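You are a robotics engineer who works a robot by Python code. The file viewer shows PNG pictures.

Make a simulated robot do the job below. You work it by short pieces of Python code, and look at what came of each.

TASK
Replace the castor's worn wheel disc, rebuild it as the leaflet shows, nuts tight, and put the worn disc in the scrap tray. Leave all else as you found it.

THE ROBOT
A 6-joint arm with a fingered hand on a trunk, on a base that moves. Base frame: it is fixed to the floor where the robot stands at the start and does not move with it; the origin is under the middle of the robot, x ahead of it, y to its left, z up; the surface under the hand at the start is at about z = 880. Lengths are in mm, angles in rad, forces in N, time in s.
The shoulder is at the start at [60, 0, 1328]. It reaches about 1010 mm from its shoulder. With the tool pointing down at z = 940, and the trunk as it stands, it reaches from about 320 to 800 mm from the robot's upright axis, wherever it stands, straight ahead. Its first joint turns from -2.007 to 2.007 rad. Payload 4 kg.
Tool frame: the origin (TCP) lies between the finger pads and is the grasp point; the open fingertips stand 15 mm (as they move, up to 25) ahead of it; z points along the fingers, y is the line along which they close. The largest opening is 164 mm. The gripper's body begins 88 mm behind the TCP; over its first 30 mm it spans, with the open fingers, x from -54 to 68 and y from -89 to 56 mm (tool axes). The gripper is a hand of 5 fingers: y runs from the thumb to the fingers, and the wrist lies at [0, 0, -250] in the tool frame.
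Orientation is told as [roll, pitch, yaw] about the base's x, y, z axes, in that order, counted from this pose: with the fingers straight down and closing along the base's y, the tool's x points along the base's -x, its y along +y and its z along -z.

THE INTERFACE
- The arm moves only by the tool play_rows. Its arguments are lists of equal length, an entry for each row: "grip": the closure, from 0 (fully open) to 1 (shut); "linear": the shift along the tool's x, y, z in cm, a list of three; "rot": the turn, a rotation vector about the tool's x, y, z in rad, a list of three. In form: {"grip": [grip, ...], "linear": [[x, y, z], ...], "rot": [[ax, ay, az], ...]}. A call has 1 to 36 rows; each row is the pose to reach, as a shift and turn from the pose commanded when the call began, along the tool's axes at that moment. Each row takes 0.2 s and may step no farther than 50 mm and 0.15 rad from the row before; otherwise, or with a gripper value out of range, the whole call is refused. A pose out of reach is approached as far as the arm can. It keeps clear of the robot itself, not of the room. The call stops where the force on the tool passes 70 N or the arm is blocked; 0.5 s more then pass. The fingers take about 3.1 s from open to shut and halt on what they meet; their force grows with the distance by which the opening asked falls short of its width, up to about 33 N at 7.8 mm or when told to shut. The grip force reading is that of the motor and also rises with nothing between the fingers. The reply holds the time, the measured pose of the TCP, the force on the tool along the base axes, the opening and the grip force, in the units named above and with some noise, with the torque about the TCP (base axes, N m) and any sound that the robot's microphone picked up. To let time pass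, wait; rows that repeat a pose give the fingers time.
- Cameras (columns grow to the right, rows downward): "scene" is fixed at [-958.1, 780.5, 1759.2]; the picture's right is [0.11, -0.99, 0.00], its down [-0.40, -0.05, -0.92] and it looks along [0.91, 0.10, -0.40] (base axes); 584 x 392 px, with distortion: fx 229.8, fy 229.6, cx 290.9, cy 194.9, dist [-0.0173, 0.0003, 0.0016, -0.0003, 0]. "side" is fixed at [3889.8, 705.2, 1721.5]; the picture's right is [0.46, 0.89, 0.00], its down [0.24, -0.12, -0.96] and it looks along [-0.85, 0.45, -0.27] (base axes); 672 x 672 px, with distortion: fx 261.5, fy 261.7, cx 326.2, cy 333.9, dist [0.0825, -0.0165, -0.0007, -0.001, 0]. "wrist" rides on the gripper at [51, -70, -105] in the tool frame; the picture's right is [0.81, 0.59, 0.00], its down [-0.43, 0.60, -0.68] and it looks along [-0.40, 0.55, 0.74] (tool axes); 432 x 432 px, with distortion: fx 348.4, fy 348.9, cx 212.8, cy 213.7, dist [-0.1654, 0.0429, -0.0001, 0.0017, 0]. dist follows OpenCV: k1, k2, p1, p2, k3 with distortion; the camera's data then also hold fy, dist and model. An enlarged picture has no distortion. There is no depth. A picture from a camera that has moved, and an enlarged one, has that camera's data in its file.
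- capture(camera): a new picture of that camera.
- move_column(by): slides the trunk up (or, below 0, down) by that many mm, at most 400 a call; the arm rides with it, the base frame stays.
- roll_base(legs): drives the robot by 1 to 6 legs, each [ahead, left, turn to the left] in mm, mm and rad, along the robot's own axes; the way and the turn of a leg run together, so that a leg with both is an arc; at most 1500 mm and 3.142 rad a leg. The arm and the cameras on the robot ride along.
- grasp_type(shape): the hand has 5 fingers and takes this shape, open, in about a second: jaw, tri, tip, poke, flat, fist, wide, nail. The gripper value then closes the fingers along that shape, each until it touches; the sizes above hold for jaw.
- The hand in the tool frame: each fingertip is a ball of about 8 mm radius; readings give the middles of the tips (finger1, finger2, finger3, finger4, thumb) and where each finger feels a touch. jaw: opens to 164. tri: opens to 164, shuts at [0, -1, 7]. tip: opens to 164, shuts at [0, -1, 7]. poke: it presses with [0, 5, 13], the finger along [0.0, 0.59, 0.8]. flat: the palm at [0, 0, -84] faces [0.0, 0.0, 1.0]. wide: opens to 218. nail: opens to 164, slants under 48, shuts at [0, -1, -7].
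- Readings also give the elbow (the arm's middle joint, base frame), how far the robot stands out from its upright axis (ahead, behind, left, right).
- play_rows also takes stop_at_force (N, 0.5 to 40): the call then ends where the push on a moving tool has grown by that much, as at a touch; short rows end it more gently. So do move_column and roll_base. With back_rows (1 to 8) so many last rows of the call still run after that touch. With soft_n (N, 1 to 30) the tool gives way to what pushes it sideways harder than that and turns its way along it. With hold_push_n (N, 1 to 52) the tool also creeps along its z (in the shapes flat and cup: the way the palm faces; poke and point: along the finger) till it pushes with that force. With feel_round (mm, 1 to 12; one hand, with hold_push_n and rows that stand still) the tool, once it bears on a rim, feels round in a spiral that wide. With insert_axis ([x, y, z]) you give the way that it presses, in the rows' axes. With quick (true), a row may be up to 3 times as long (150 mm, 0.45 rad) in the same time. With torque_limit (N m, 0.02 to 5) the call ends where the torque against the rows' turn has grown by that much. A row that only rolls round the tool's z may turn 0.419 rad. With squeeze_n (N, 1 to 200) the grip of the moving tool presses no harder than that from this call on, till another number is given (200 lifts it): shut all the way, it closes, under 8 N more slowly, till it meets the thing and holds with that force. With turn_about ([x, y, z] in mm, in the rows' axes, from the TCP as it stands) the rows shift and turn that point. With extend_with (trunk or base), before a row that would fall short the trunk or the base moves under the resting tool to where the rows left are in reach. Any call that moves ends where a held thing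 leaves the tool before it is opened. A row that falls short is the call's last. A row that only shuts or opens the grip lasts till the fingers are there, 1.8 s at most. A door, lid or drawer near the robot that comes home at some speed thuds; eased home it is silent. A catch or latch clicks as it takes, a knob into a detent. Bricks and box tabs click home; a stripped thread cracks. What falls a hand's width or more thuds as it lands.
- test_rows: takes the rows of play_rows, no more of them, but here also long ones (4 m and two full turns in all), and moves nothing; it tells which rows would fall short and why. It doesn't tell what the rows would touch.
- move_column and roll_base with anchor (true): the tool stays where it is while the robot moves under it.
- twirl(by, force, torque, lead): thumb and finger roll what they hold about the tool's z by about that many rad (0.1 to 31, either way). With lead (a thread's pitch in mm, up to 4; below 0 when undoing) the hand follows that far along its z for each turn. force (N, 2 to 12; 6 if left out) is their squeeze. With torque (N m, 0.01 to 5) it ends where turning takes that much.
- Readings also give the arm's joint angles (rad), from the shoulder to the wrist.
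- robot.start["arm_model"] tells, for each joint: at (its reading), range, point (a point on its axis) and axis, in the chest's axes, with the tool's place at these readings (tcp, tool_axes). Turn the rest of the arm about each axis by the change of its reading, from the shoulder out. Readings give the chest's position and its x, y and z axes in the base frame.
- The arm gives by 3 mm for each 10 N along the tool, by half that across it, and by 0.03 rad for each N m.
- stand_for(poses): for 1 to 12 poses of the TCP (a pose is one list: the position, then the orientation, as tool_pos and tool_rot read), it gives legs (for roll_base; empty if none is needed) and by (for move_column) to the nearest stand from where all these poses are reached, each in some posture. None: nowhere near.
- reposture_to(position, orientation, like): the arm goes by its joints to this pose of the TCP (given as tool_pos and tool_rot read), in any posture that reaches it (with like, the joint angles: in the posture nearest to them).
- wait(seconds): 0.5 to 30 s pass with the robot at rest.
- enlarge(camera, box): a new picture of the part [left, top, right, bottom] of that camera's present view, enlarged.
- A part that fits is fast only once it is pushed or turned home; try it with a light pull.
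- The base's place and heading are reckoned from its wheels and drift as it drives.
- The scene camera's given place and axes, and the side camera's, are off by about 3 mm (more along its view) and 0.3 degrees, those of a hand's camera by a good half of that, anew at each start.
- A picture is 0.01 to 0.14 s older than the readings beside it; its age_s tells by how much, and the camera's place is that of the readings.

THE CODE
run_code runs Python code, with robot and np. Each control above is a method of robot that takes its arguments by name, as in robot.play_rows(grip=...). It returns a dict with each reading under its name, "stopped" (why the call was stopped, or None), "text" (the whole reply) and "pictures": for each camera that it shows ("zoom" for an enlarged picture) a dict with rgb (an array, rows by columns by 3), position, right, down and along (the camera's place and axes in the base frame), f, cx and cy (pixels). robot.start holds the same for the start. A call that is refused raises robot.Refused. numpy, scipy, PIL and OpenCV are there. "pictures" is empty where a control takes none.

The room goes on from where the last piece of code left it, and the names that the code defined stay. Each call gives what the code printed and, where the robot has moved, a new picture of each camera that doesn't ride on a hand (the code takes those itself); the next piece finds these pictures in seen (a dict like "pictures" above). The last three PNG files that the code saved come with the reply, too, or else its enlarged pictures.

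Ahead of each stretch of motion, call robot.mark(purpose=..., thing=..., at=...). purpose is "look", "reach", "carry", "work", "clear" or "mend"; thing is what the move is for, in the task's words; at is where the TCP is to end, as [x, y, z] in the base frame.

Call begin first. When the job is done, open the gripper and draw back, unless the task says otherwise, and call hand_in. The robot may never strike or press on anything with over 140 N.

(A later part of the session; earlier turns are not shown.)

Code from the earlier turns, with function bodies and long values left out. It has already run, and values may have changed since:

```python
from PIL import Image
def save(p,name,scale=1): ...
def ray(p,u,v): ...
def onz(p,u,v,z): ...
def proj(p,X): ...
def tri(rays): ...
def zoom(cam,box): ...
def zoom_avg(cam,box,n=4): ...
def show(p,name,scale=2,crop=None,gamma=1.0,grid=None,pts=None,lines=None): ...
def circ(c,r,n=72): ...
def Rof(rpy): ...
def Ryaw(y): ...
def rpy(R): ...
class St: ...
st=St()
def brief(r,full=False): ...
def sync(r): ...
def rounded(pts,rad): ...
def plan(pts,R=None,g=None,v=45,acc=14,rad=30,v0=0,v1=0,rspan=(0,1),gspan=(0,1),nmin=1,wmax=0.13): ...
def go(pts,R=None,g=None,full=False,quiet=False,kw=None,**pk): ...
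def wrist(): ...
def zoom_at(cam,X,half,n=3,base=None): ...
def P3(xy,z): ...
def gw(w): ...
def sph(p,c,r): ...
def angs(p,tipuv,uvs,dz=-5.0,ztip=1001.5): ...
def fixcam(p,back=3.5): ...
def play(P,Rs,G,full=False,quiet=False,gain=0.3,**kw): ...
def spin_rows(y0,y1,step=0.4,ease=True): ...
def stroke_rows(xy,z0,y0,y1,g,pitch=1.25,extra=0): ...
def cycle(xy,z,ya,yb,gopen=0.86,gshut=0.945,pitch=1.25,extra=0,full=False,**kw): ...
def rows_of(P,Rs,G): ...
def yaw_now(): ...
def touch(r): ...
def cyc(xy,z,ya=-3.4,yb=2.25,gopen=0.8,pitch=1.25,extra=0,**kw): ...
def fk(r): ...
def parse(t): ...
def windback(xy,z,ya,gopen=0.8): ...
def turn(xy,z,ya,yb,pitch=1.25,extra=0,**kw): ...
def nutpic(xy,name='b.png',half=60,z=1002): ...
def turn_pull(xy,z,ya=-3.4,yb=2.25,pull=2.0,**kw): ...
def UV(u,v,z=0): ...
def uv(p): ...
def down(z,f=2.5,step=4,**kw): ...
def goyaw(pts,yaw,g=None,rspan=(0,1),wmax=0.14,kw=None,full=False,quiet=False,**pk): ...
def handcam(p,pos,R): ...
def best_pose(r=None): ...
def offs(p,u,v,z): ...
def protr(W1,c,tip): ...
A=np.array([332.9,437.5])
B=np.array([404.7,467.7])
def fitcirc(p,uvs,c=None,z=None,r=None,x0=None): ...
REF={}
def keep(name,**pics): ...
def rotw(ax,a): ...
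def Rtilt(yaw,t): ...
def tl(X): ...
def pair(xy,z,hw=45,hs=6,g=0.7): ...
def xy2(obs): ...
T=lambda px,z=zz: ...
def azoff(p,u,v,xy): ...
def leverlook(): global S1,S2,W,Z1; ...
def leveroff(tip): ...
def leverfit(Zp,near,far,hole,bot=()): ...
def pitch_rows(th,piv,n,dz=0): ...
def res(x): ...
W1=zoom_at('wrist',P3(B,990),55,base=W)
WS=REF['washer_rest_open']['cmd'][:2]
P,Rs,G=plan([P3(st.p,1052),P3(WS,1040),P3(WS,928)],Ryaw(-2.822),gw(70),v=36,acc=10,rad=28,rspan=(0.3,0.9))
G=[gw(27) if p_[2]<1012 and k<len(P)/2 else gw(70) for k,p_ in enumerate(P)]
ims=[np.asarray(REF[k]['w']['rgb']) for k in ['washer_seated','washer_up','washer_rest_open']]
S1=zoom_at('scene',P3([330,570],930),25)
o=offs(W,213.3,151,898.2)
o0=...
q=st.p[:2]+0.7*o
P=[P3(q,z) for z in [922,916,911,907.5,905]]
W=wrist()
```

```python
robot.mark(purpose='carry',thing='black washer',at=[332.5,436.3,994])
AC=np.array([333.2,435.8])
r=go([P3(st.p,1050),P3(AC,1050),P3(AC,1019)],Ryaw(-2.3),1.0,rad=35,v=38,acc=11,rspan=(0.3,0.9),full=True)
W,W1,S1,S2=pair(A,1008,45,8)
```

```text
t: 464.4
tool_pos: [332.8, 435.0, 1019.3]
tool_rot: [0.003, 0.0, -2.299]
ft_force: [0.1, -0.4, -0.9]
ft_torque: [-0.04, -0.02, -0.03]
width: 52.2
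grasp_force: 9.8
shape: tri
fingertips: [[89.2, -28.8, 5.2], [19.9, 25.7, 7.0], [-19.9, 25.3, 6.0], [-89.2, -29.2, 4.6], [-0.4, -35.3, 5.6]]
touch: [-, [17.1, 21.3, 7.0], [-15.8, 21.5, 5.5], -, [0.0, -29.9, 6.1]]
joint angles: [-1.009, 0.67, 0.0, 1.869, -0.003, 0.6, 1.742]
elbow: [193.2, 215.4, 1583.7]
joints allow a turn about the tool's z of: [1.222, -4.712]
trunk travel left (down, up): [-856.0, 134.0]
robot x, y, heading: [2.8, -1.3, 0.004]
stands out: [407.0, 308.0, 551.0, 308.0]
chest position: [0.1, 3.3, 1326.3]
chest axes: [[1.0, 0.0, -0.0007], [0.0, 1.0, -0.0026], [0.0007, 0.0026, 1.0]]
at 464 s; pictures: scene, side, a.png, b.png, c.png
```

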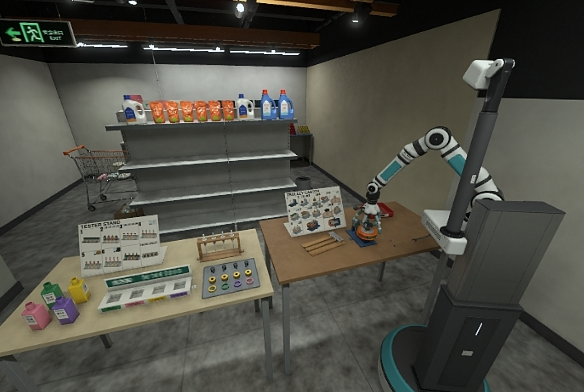

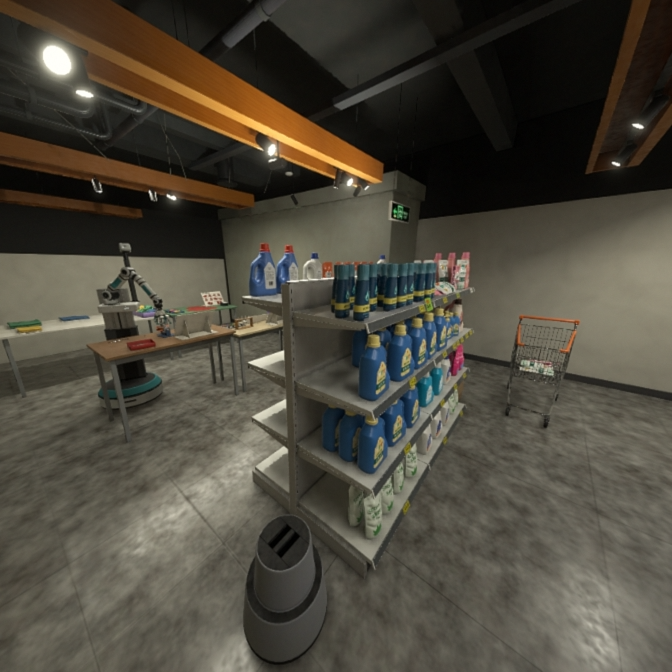

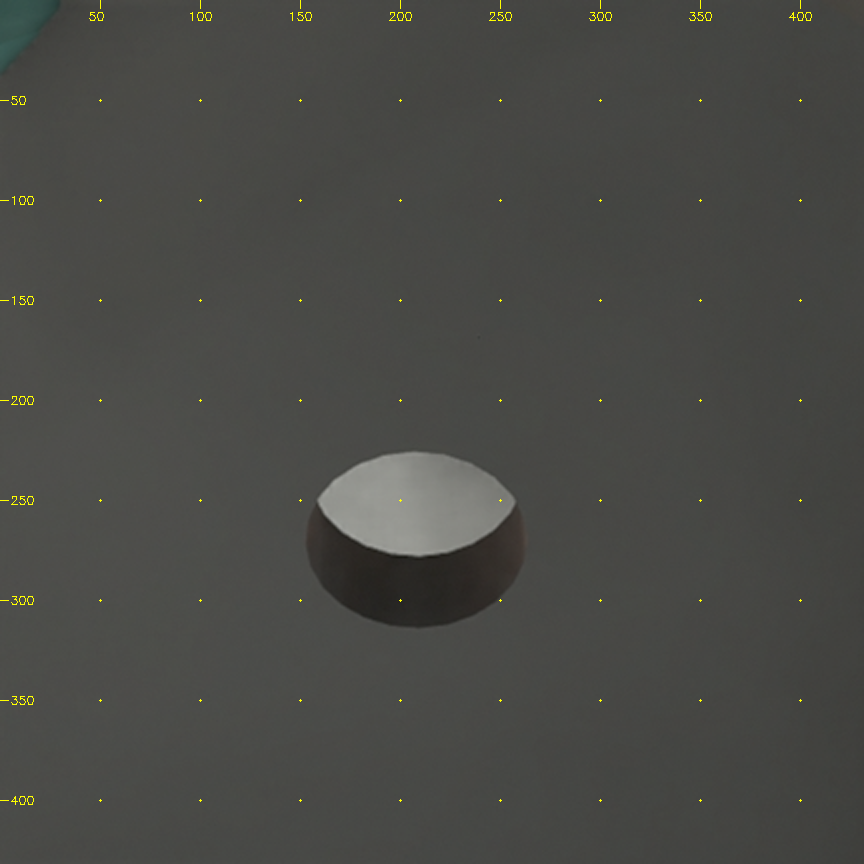

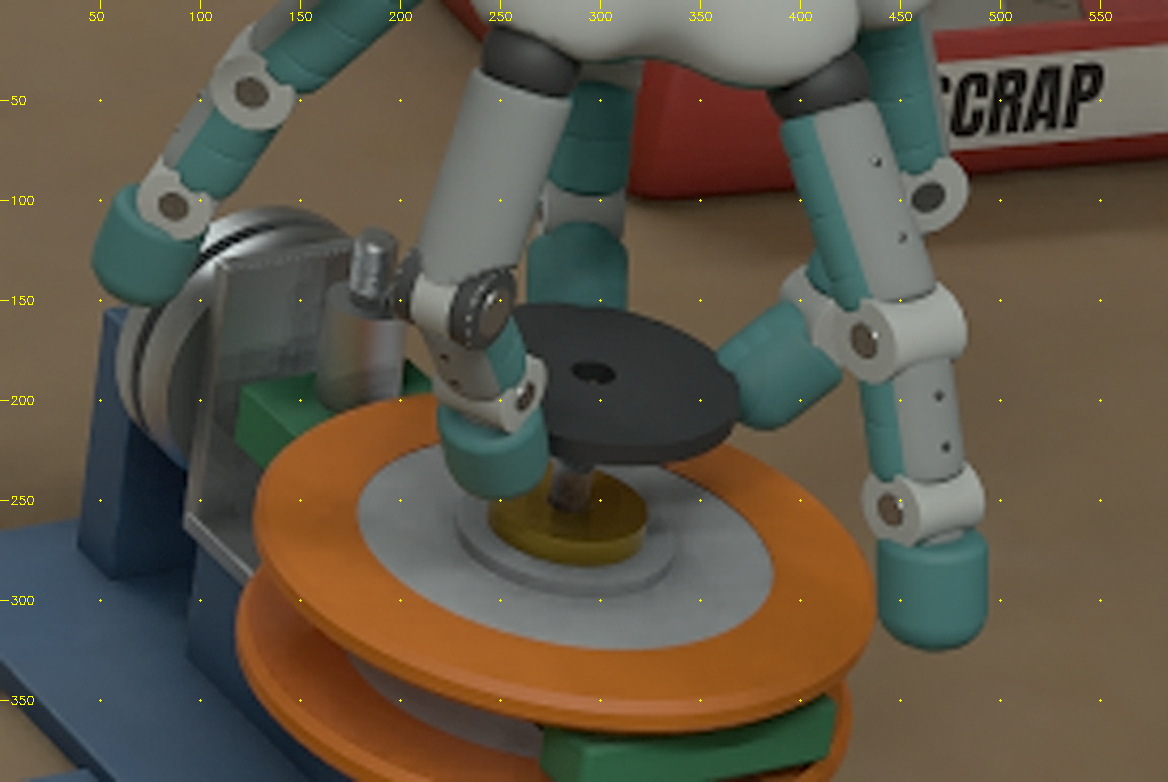

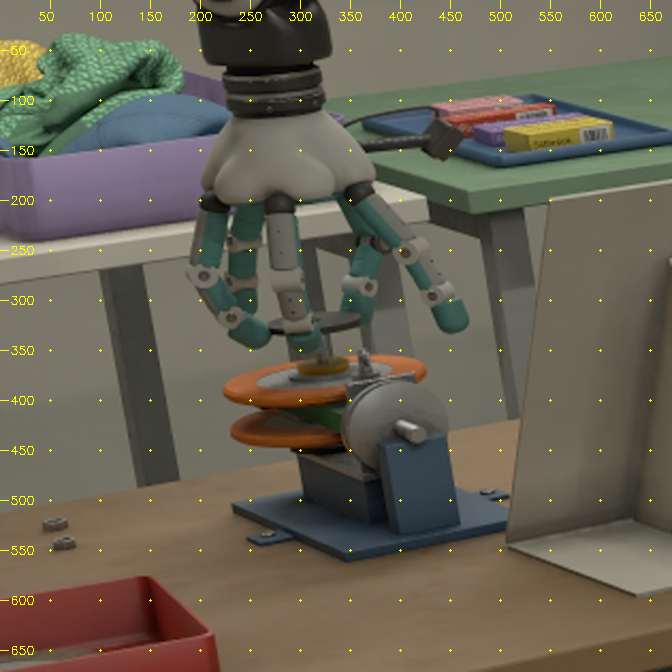

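```python
pos,R=best_pose(); H=handcam(W1,pos,R)
ch=fitcirc(H,[(153,271),(263,271),(208,225.5),(208,313.7)],z=pos[2]-5.7); print('hole',ch,pos)
e1,n=azoff(S1,285,243,A); e2,_=azoff(S1,296.7,186.3,A); print('scene stud-hole',e1-e2,n)
Z1=zoom_avg('wrist',[130,20,410,300],4); show(Z1,'a.png',3,gamma=0.6,grid=25)
show(REF['washer_seated']['w'],'b.png',2,gamma=0.6,grid=50)
```

```text
hole (array([331.99, 434.28]), 1012.04, 4.81, 0.04) [ 332.81293936  435.25817188 1017.74176416]
scene stud-hole 1.1073868389870085 [0.25545532 0.96682086]
at 464 s; pictures: a.png, b.png
```

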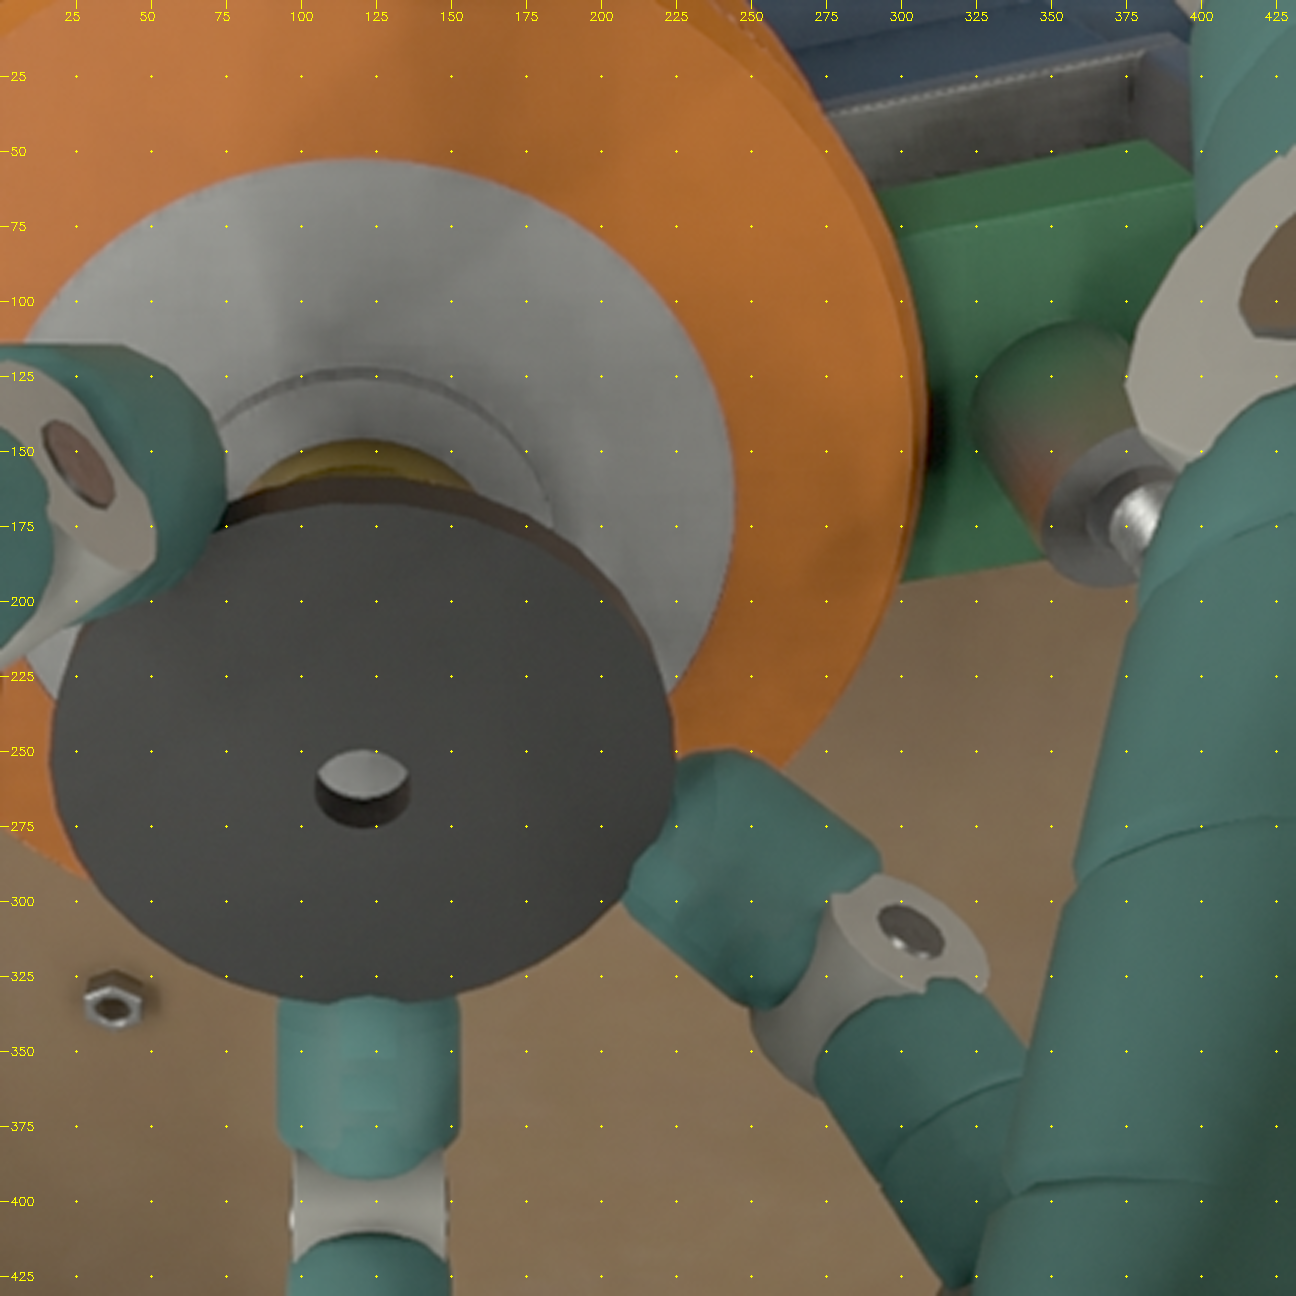

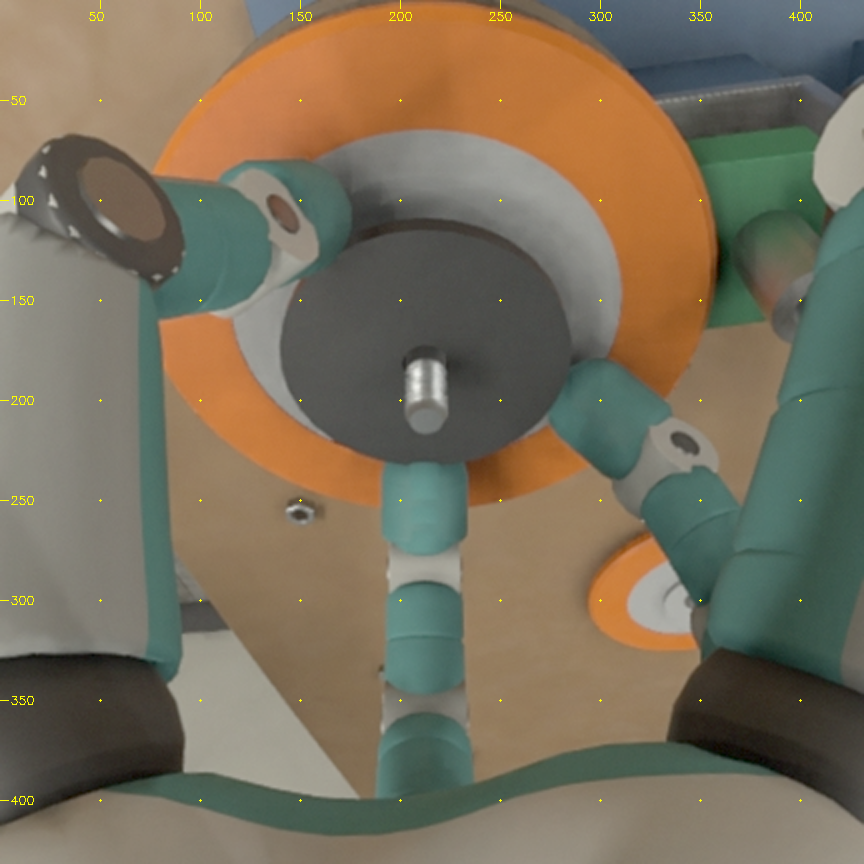

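```python
q=st.p[:2]+np.array([0.0,0.9])
P=[P3(q,z) for z in [1017.5,1016,1014.5,1013,1011,1008,1004,1000,997,994.5,992.5,991]]
r=play(P,[st.R]*len(P),[1.0]*len(P),stop_at_force=2.5,full=True)
W,W1,S1,S2=pair(A,st.p[2]-5,55,8); show(W,'c.png',2,gamma=0.6,grid=50)
```

```text
t: 467.1
tool_pos: [334.3, 437.6, 991.5]
tool_rot: [0.003, 0.0, -2.3]
ft_force: [-0.7, 0.6, 1.2]
ft_torque: [-0.01, 0.0, -0.02]
width: 53.3
grasp_force: 9.8
shape: tri
fingertips: [[89.2, -28.8, 5.2], [19.6, 26.7, 7.2], [-19.9, 25.3, 6.0], [-89.2, -29.2, 4.6], [-0.4, -35.3, 5.6]]
touch: [-, [16.9, 21.0, 6.3], [-18.2, 20.6, 6.1], -, [0.3, -28.7, 6.5]]
joint angles: [-1.011, 0.73, 0.0, 1.85, -0.005, 0.559, 1.744]
elbow: [204.3, 226.2, 1564.7]
joints allow a turn about the tool's z of: [1.222, -4.712]
trunk travel left (down, up): [-856.0, 134.0]
robot x, y, heading: [2.8, -1.3, 0.004]
stands out: [408.0, 308.0, 552.0, 308.0]
chest position: [0.1, 3.4, 1326.4]
chest axes: [[1.0, 0.0, -0.0007], [0.0, 1.0, -0.0026], [0.0007, 0.0026, 1.0]]
at 467 s; pictures: scene, side, a.png, b.png, c.png
```

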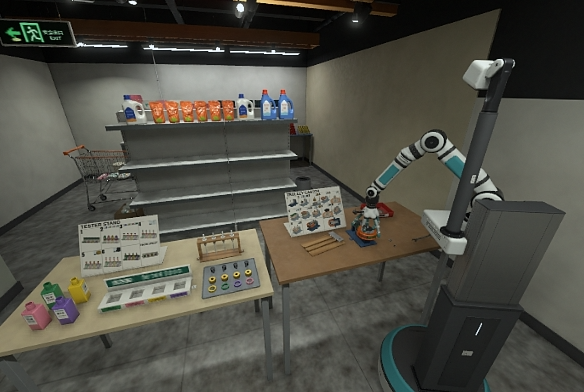

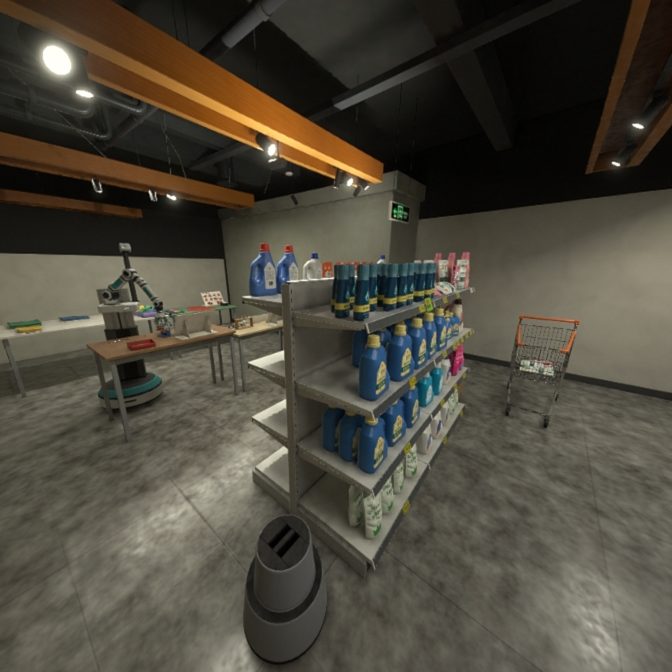

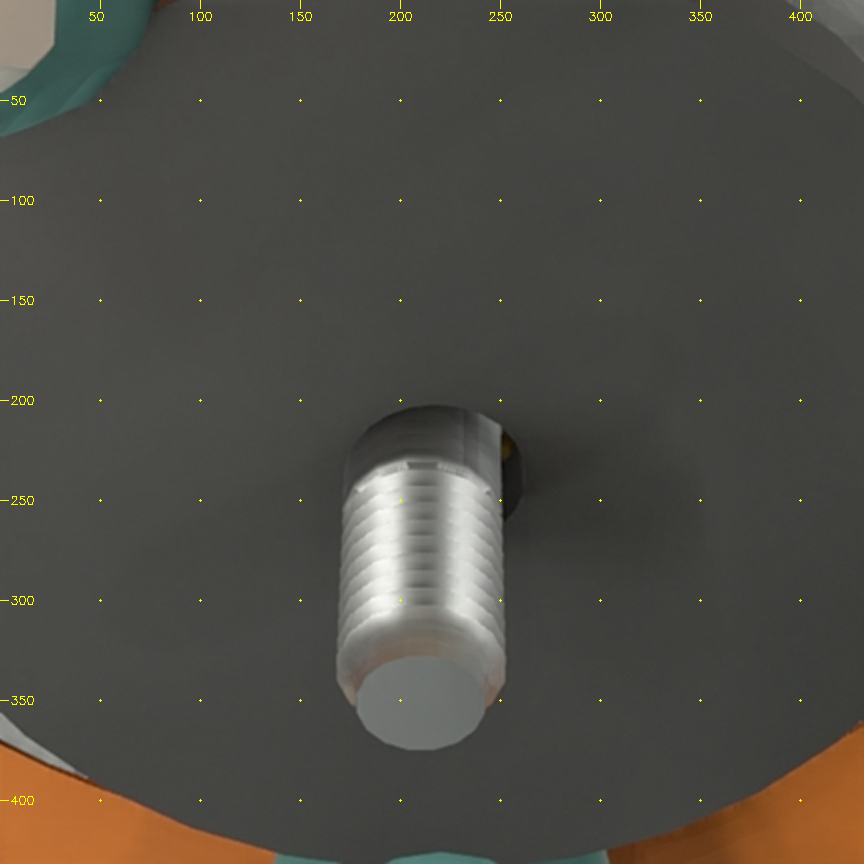

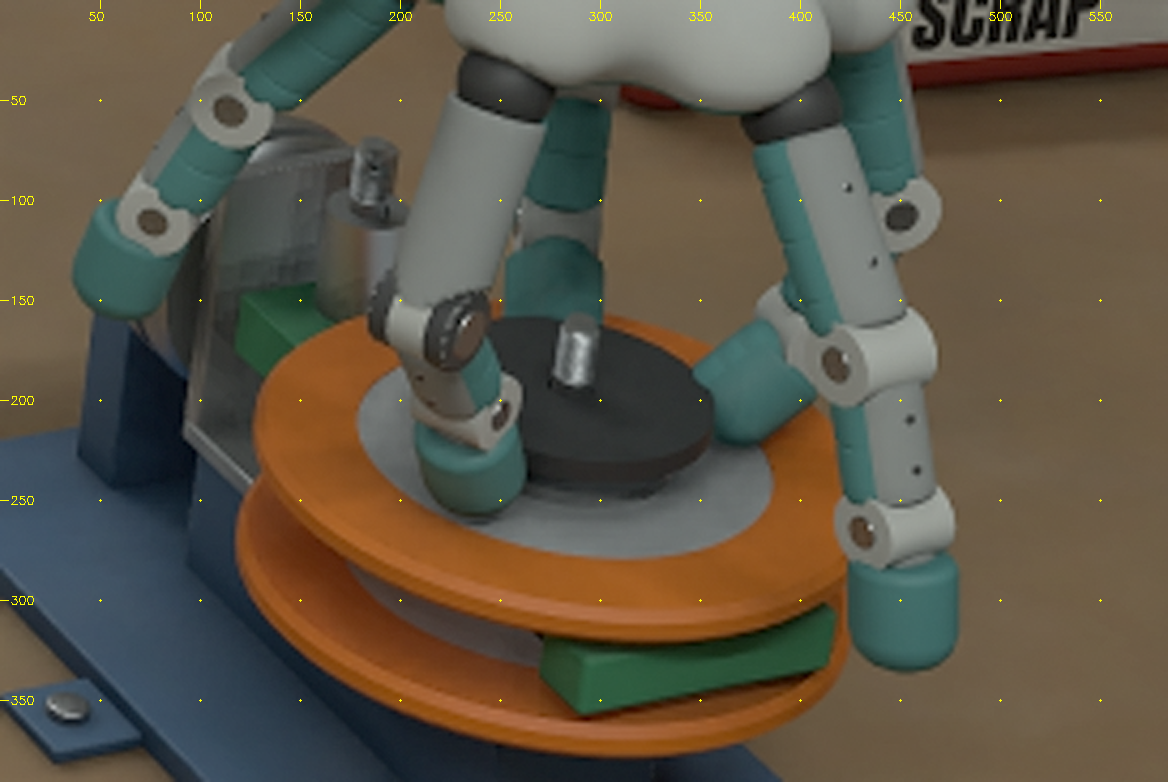

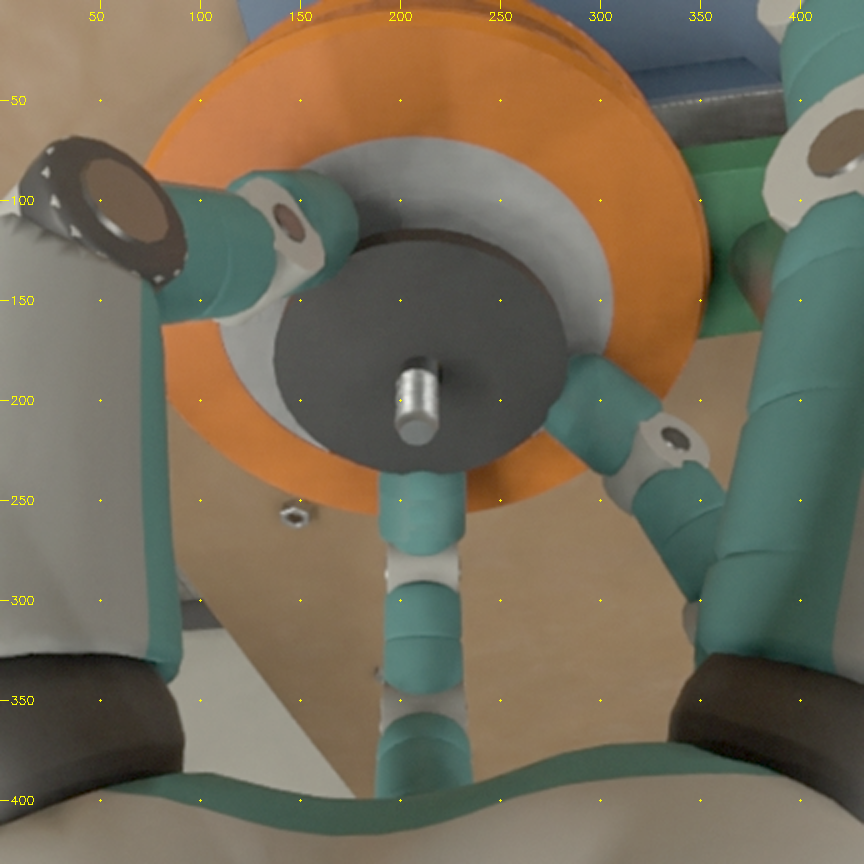

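```python
robot.mark(purpose='clear',thing='black washer',at=P3(st.p,1045).tolist())
r=play([st.p.copy()]*2,[st.R]*2,[gw(70)]*2,gain=0)
PL=REF['plate_rest_open']['cmd'][:2]
robot.mark(purpose='reach',thing='top plate',at=P3(PL,905.4).tolist())
P,Rs,G=plan([P3(st.p,1048),P3(PL,1040),P3(PL,928)],Ryaw(-2.5075),gw(62),v=36,acc=10,rad=28,rspan=(0.3,0.9),gspan=(0.3,0.5))
r=play(P,Rs,G,full=True)
W=wrist(); show(fixcam(W),'a.png',2,gamma=0.7,grid=50,pts=[P3(PL,898)])
ims=[np.asarray(REF[k]['w']['rgb']) for k in ['plate_seated','plate_up','plate_rest','plate_rest_open']]
Image.fromarray(np.vstack([np.hstack(ims[:2]),np.hstack(ims[2:])])).save('b.png')
for k in ['plate_seated','plate_up','plate_rest','plate_rest_open']: print(k,REF[k]['cmd'].round(1),REF[k]['read']['tool_pos'],REF[k]['read']['tool_rot'],REF[k]['read']['width'],REF[k]['read']['grasp_force'],REF[k]['read']['fingertips'],list(REF[k].keys()))
S1=zoom_at('scene',P3([340,520],940),20); show(S1,'c.png',2,gamma=0.7)
```

```text
t 469.0 pos [334.0, 436.2, 991.1] rot [0.004, 0.001, -2.297] F [-0.7, -0.1, 0.2] T [0.02, -0.03, -0.01] w 64.1 gf 0.1 stop None
t: 472.0
tool_pos: [353.9, 621.2, 927.2]
tool_rot: [0.0, -0.002, -2.504]
ft_force: [-1.1, 0.2, 0.1]
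ft_torque: [0.0, -0.01, -0.03]
width: 61.0
grasp_force: 0.1
shape: tri
fingertips: [[111.0, -35.7, -9.6], [22.5, 32.0, 7.1], [-23.1, 30.6, 6.8], [-110.6, -36.0, -9.2], [1.0, -39.5, 7.3]]
joint angles: [-1.129, 1.237, 0.0, 1.019, 0.002, 0.881, 2.061]
elbow: [208.1, 311.4, 1408.6]
joints allow a turn about the tool's z of: [0.873, -5.061]
trunk travel left (down, up): [-856.0, 134.0]
robot x, y, heading: [2.8, -1.3, 0.004]
stands out: [434.0, 308.0, 739.0, 308.0]
chest position: [0.9, 4.0, 1327.0]
chest axes: [[1.0, 0.0, -0.0009], [0.0, 1.0, -0.0034], [0.0009, 0.0034, 1.0]]
plate_seated [372.  456.8 998.3] [372.4, 457.6, 998.7] [0.005, -0.005, 0.397] 48.0 11.8 [[99.8, -32.2, -1.3], [16.2, 25.4, 6.1], [-16.5, 25.2, 6.5], [-99.9, -32.2, 0.2], [1.1, -30.0, 5.9]] ['cmd', 'R', 'read', 'pos', 'a', 'b', 'w']
plate_up [ 372.   456.8 1018.3] [372.9, 457.6, 1020.8] [0.005, -0.005, 0.397] 46.6 11.5 [[89.1, -29.8, 5.1], [16.8, 23.7, 6.3], [-16.8, 24.6, 6.5], [-94.7, -32.0, 3.8], [0.3, -31.4, 5.4]] ['cmd', 'R', 'read', 'pos', 'a', 'b', 'w']
plate_rest [353.  620.2 905.4] [354.2, 622.1, 905.4] [0.002, 0.004, -2.507] 47.0 11.7 [[89.1, -29.8, 5.1], [18.0, 22.7, 6.2], [-17.6, 24.2, 5.8], [-94.7, -32.0, 3.8], [0.3, -31.4, 5.4]] ['cmd', 'R', 'read', 'pos', 'w']
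plate_rest_open [353.  620.2 905.4] [354.3, 622.2, 905.2] [0.002, 0.004, -2.507] 60.4 0.1 [[107.8, -35.9, -5.6], [23.6, 31.4, 5.4], [-23.3, 30.0, 6.2], [-108.1, -35.2, -6.0], [-0.7, -38.3, 7.6]] ['cmd', 'R', 'read', 'pos', 'w']
at 472 s; pictures: scene, side, a.png, b.png, c.png
```

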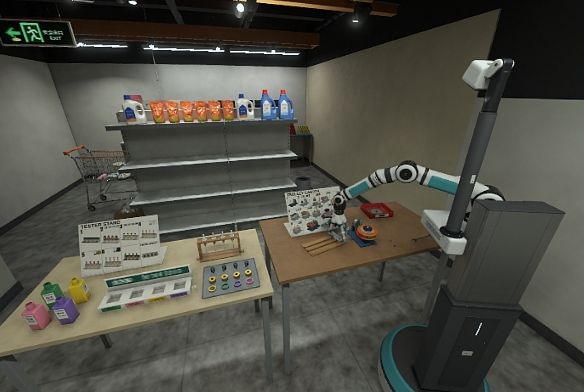

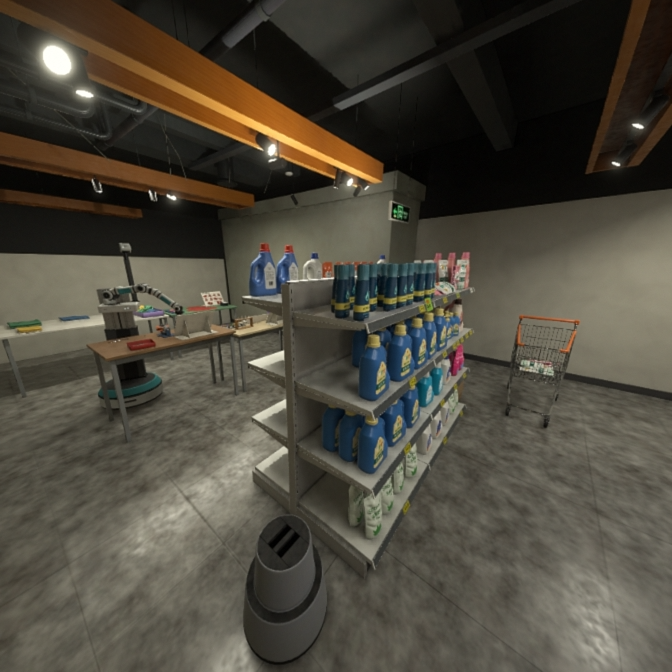

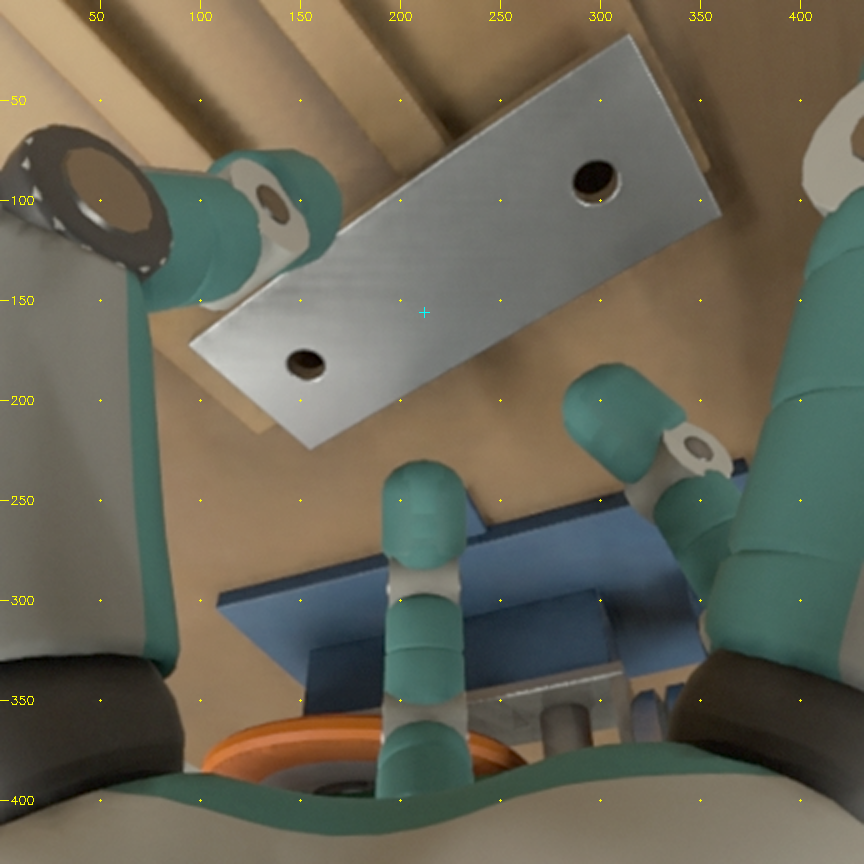

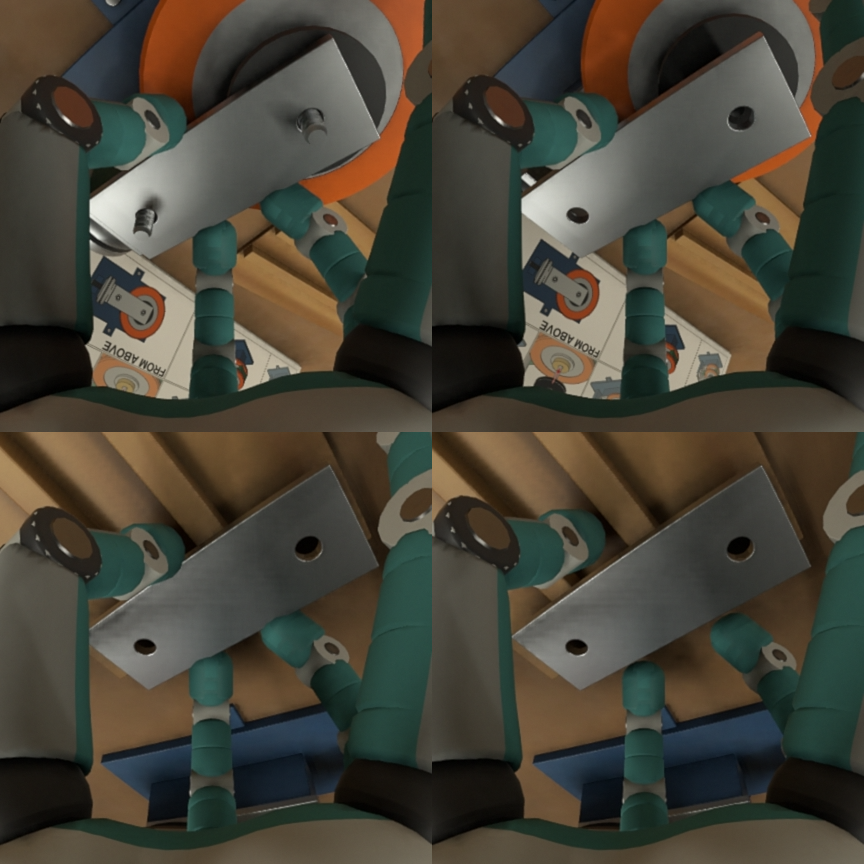

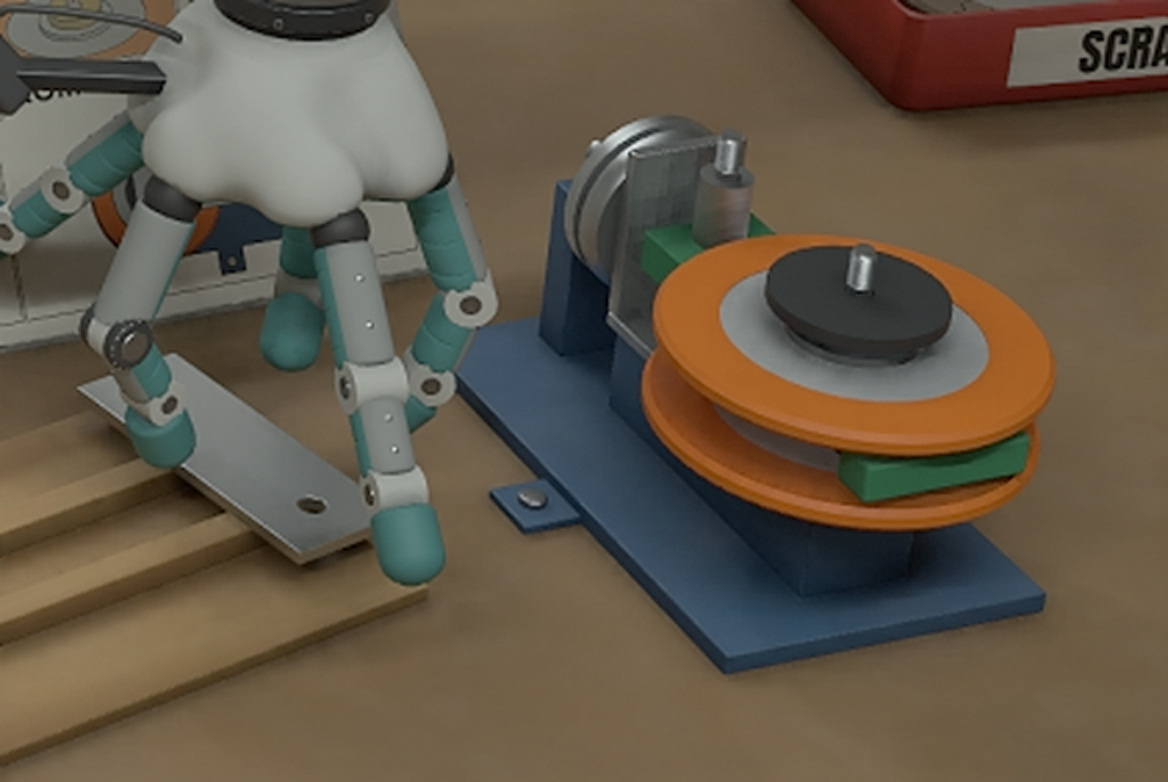

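```python
pos,R=best_pose(); H=handcam(W,pos,R)
e=REF['plate_rest_open']; H0=handcam(e['w'],e['pos'],e['R'])
for zc in [898,899,900]:
    h=[onz(H,152.7,182.3,zc),onz(H,298.3,91.3,zc)]; h0=[onz(H0,144,214.3,zc),onz(H0,308,116.3,zc)]
    print(zc,[(R.T@(x-pos)).round(1) for x in h],np.linalg.norm(h[0]-h[1]).round(1),[(e['R'].T@(x-e['pos'])).round(1) for x in h0],np.linalg.norm(h0[0]-h0[1]).round(1))
zc=899
h=[onz(H,152.7,182.3,zc),onz(H,298.3,91.3,zc)]; h0=[onz(H0,144,214.3,zc),onz(H0,308,116.3,zc)]
o=((h[0]+h[1])/2-pos)[:2]-((h0[0]+h0[1])/2-e['pos'])[:2]; print(o)
q=st.p[:2]+0.7*o
P=[P3(q,z) for z in [922,916,911,907.5,905.3]]
r=play(P,[st.R]*len(P),[gw(61)]*len(P),stop_at_force=3)
r=play([st.p.copy()]*2,[st.R]*2,[1.0]*2,squeeze_n=14,full=True)
W=wrist(); show(fixcam(W),'a.png',2,gamma=0.7,grid=50)
```

```text
898 [array([-34.1,  -3.7,  29.5]), array([46.4, -4. , 29.4])] 80.5 [array([-35.3,  -4. ,   6.7]), array([45.7, -4.5,  6.7])] 81.0
899 [array([-33.5,  -4.2,  28.5]), array([46.4, -4.4, 28.4])] 79.9 [array([-34.5,  -4.5,   5.7]), array([45.8, -5.1,  5.7])] 80.3
900 [array([-32.9,  -4.7,  27.5]), array([46.5, -4.9, 27.4])] 79.3 [array([-33.8,  -5.1,   4.7]), array([45.8, -5.7,  4.7])] 79.6
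[0.89215324 0.05859281]
t 473.4 pos [353.6, 618.9, 904.1] rot [0.0, -0.002, -2.504] F [-0.1, 0.4, -1.6] T [-0.02, 0.02, 0.0] w 60.4 gf 0.0 stop None
t: 475.1
tool_pos: [353.8, 620.5, 903.8]
tool_rot: [0.0, -0.002, -2.504]
ft_force: [-0.4, 0.7, -0.1]
mean force: [0.01, 0.1, 0.16]
ft_torque: [0.01, -0.01, 0.0]
width: 45.5
grasp_force: 13.9
shape: tri
fingertips: [[101.2, -33.0, -0.8], [14.6, 22.0, 6.0], [-14.9, 23.0, 5.3], [-98.9, -31.9, -0.4], [-0.1, -32.3, 5.8]]
touch: [-, [14.8, 17.2, 5.6], [-14.8, 16.6, 6.5], -, [-0.1, -27.7, 6.1]]
joint angles: [-1.126, 1.286, 0.0, 0.993, 0.003, 0.86, 2.058]
elbow: [210.1, 316.1, 1389.4]
joints allow a turn about the tool's z of: [0.873, -5.061]
trunk travel left (down, up): [-856.0, 134.0]
robot x, y, heading: [2.8, -1.3, 0.004]
stands out: [428.0, 308.0, 737.0, 308.0]
chest position: [0.9, 4.2, 1327.0]
chest axes: [[1.0, 0.0, -0.0009], [0.0, 1.0, -0.0035], [0.0009, 0.0035, 1.0]]
at 475 s; pictures: scene, side, a.png
```

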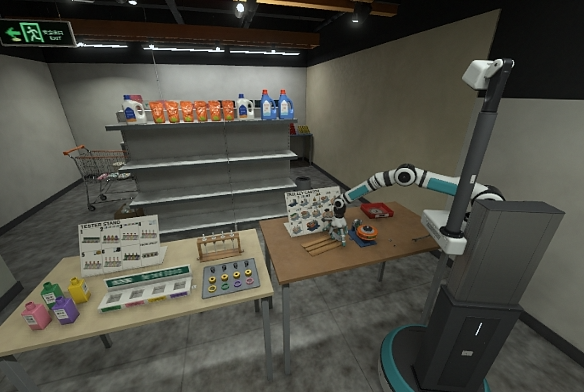

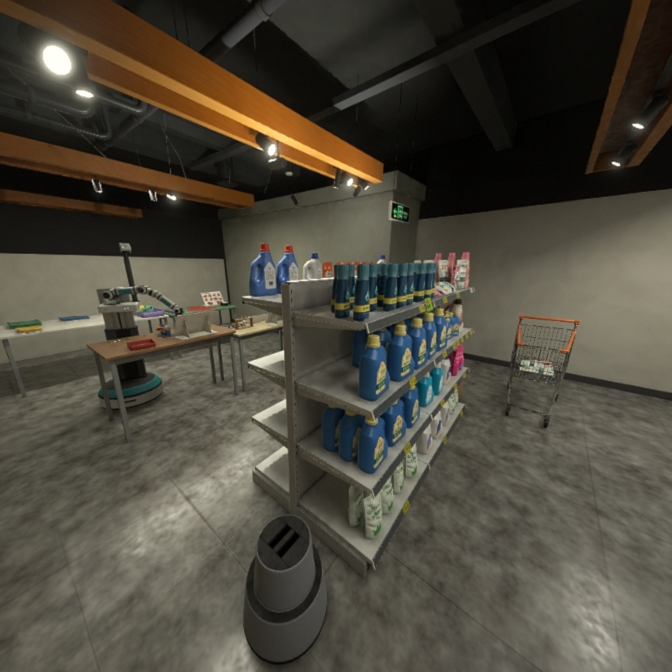

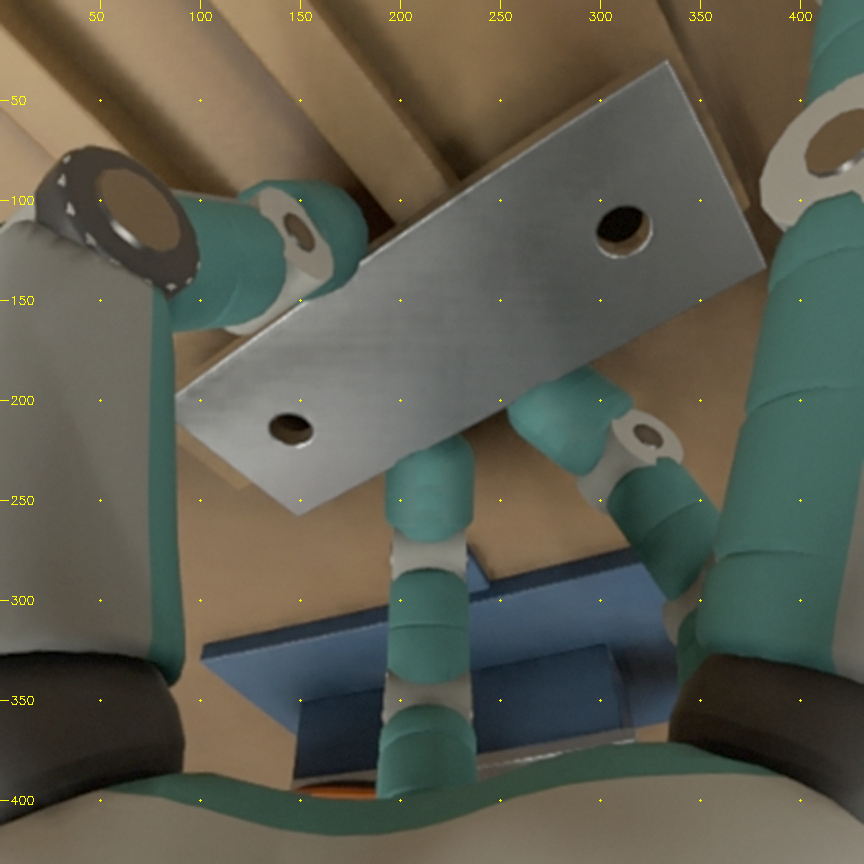

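```python
robot.mark(purpose='carry',thing='top plate',at=[372.5,457.3,998])
PC=np.array([372.6,457.3])
r=goyaw([P3(st.p,1052),P3(PC,1052),P3(PC,1018)],0.398,1.0,rspan=(0.12,0.94),rad=45,v=24,acc=8,full=True)
W=wrist(); show(fixcam(W),'a.png',2,gamma=0.7,grid=50)
Z1=zoom_avg('wrist',[262,65,362,165],3); show(Z1,'b.png',2,gamma=0.6,grid=50)
S1=zoom_at('scene',P3(0.5*A+0.5*B,1005),9); show(S1,'c.png',2,gamma=0.7,grid=50)
```

```text
t: 481.7
tool_pos: [372.9, 457.3, 1018.8]
tool_rot: [0.001, -0.001, 0.397]
ft_force: [-0.1, 0.0, -2.3]
ft_torque: [0.04, 0.0, 0.01]
width: 45.4
grasp_force: 14.1
shape: tri
fingertips: [[94.3, -30.9, 3.5], [15.8, 21.1, 6.1], [-16.3, 20.3, 5.8], [-89.2, -28.9, 6.1], [-0.6, -33.3, 6.9]]
touch: [-, [15.6, 15.1, 5.7], [-16.0, 16.4, 6.2], -, [0.9, -28.1, 6.2]]
joint angles: [-0.969, 0.742, 0.0, 1.726, 0.0, 0.668, -0.998]
elbow: [213.0, 220.1, 1561.7]
joints allow a turn about the tool's z of: [4.014, -1.92]
trunk travel left (down, up): [-856.0, 134.0]
robot x, y, heading: [2.8, -1.3, 0.004]
stands out: [477.0, 308.0, 526.0, 308.0]
chest position: [2.4, 2.9, 1328.2]
chest axes: [[1.0, 0.0, -0.001], [0.0, 1.0, -0.0028], [0.001, 0.0028, 1.0]]
at 482 s; pictures: scene, side, a.png, b.png, c.png
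```

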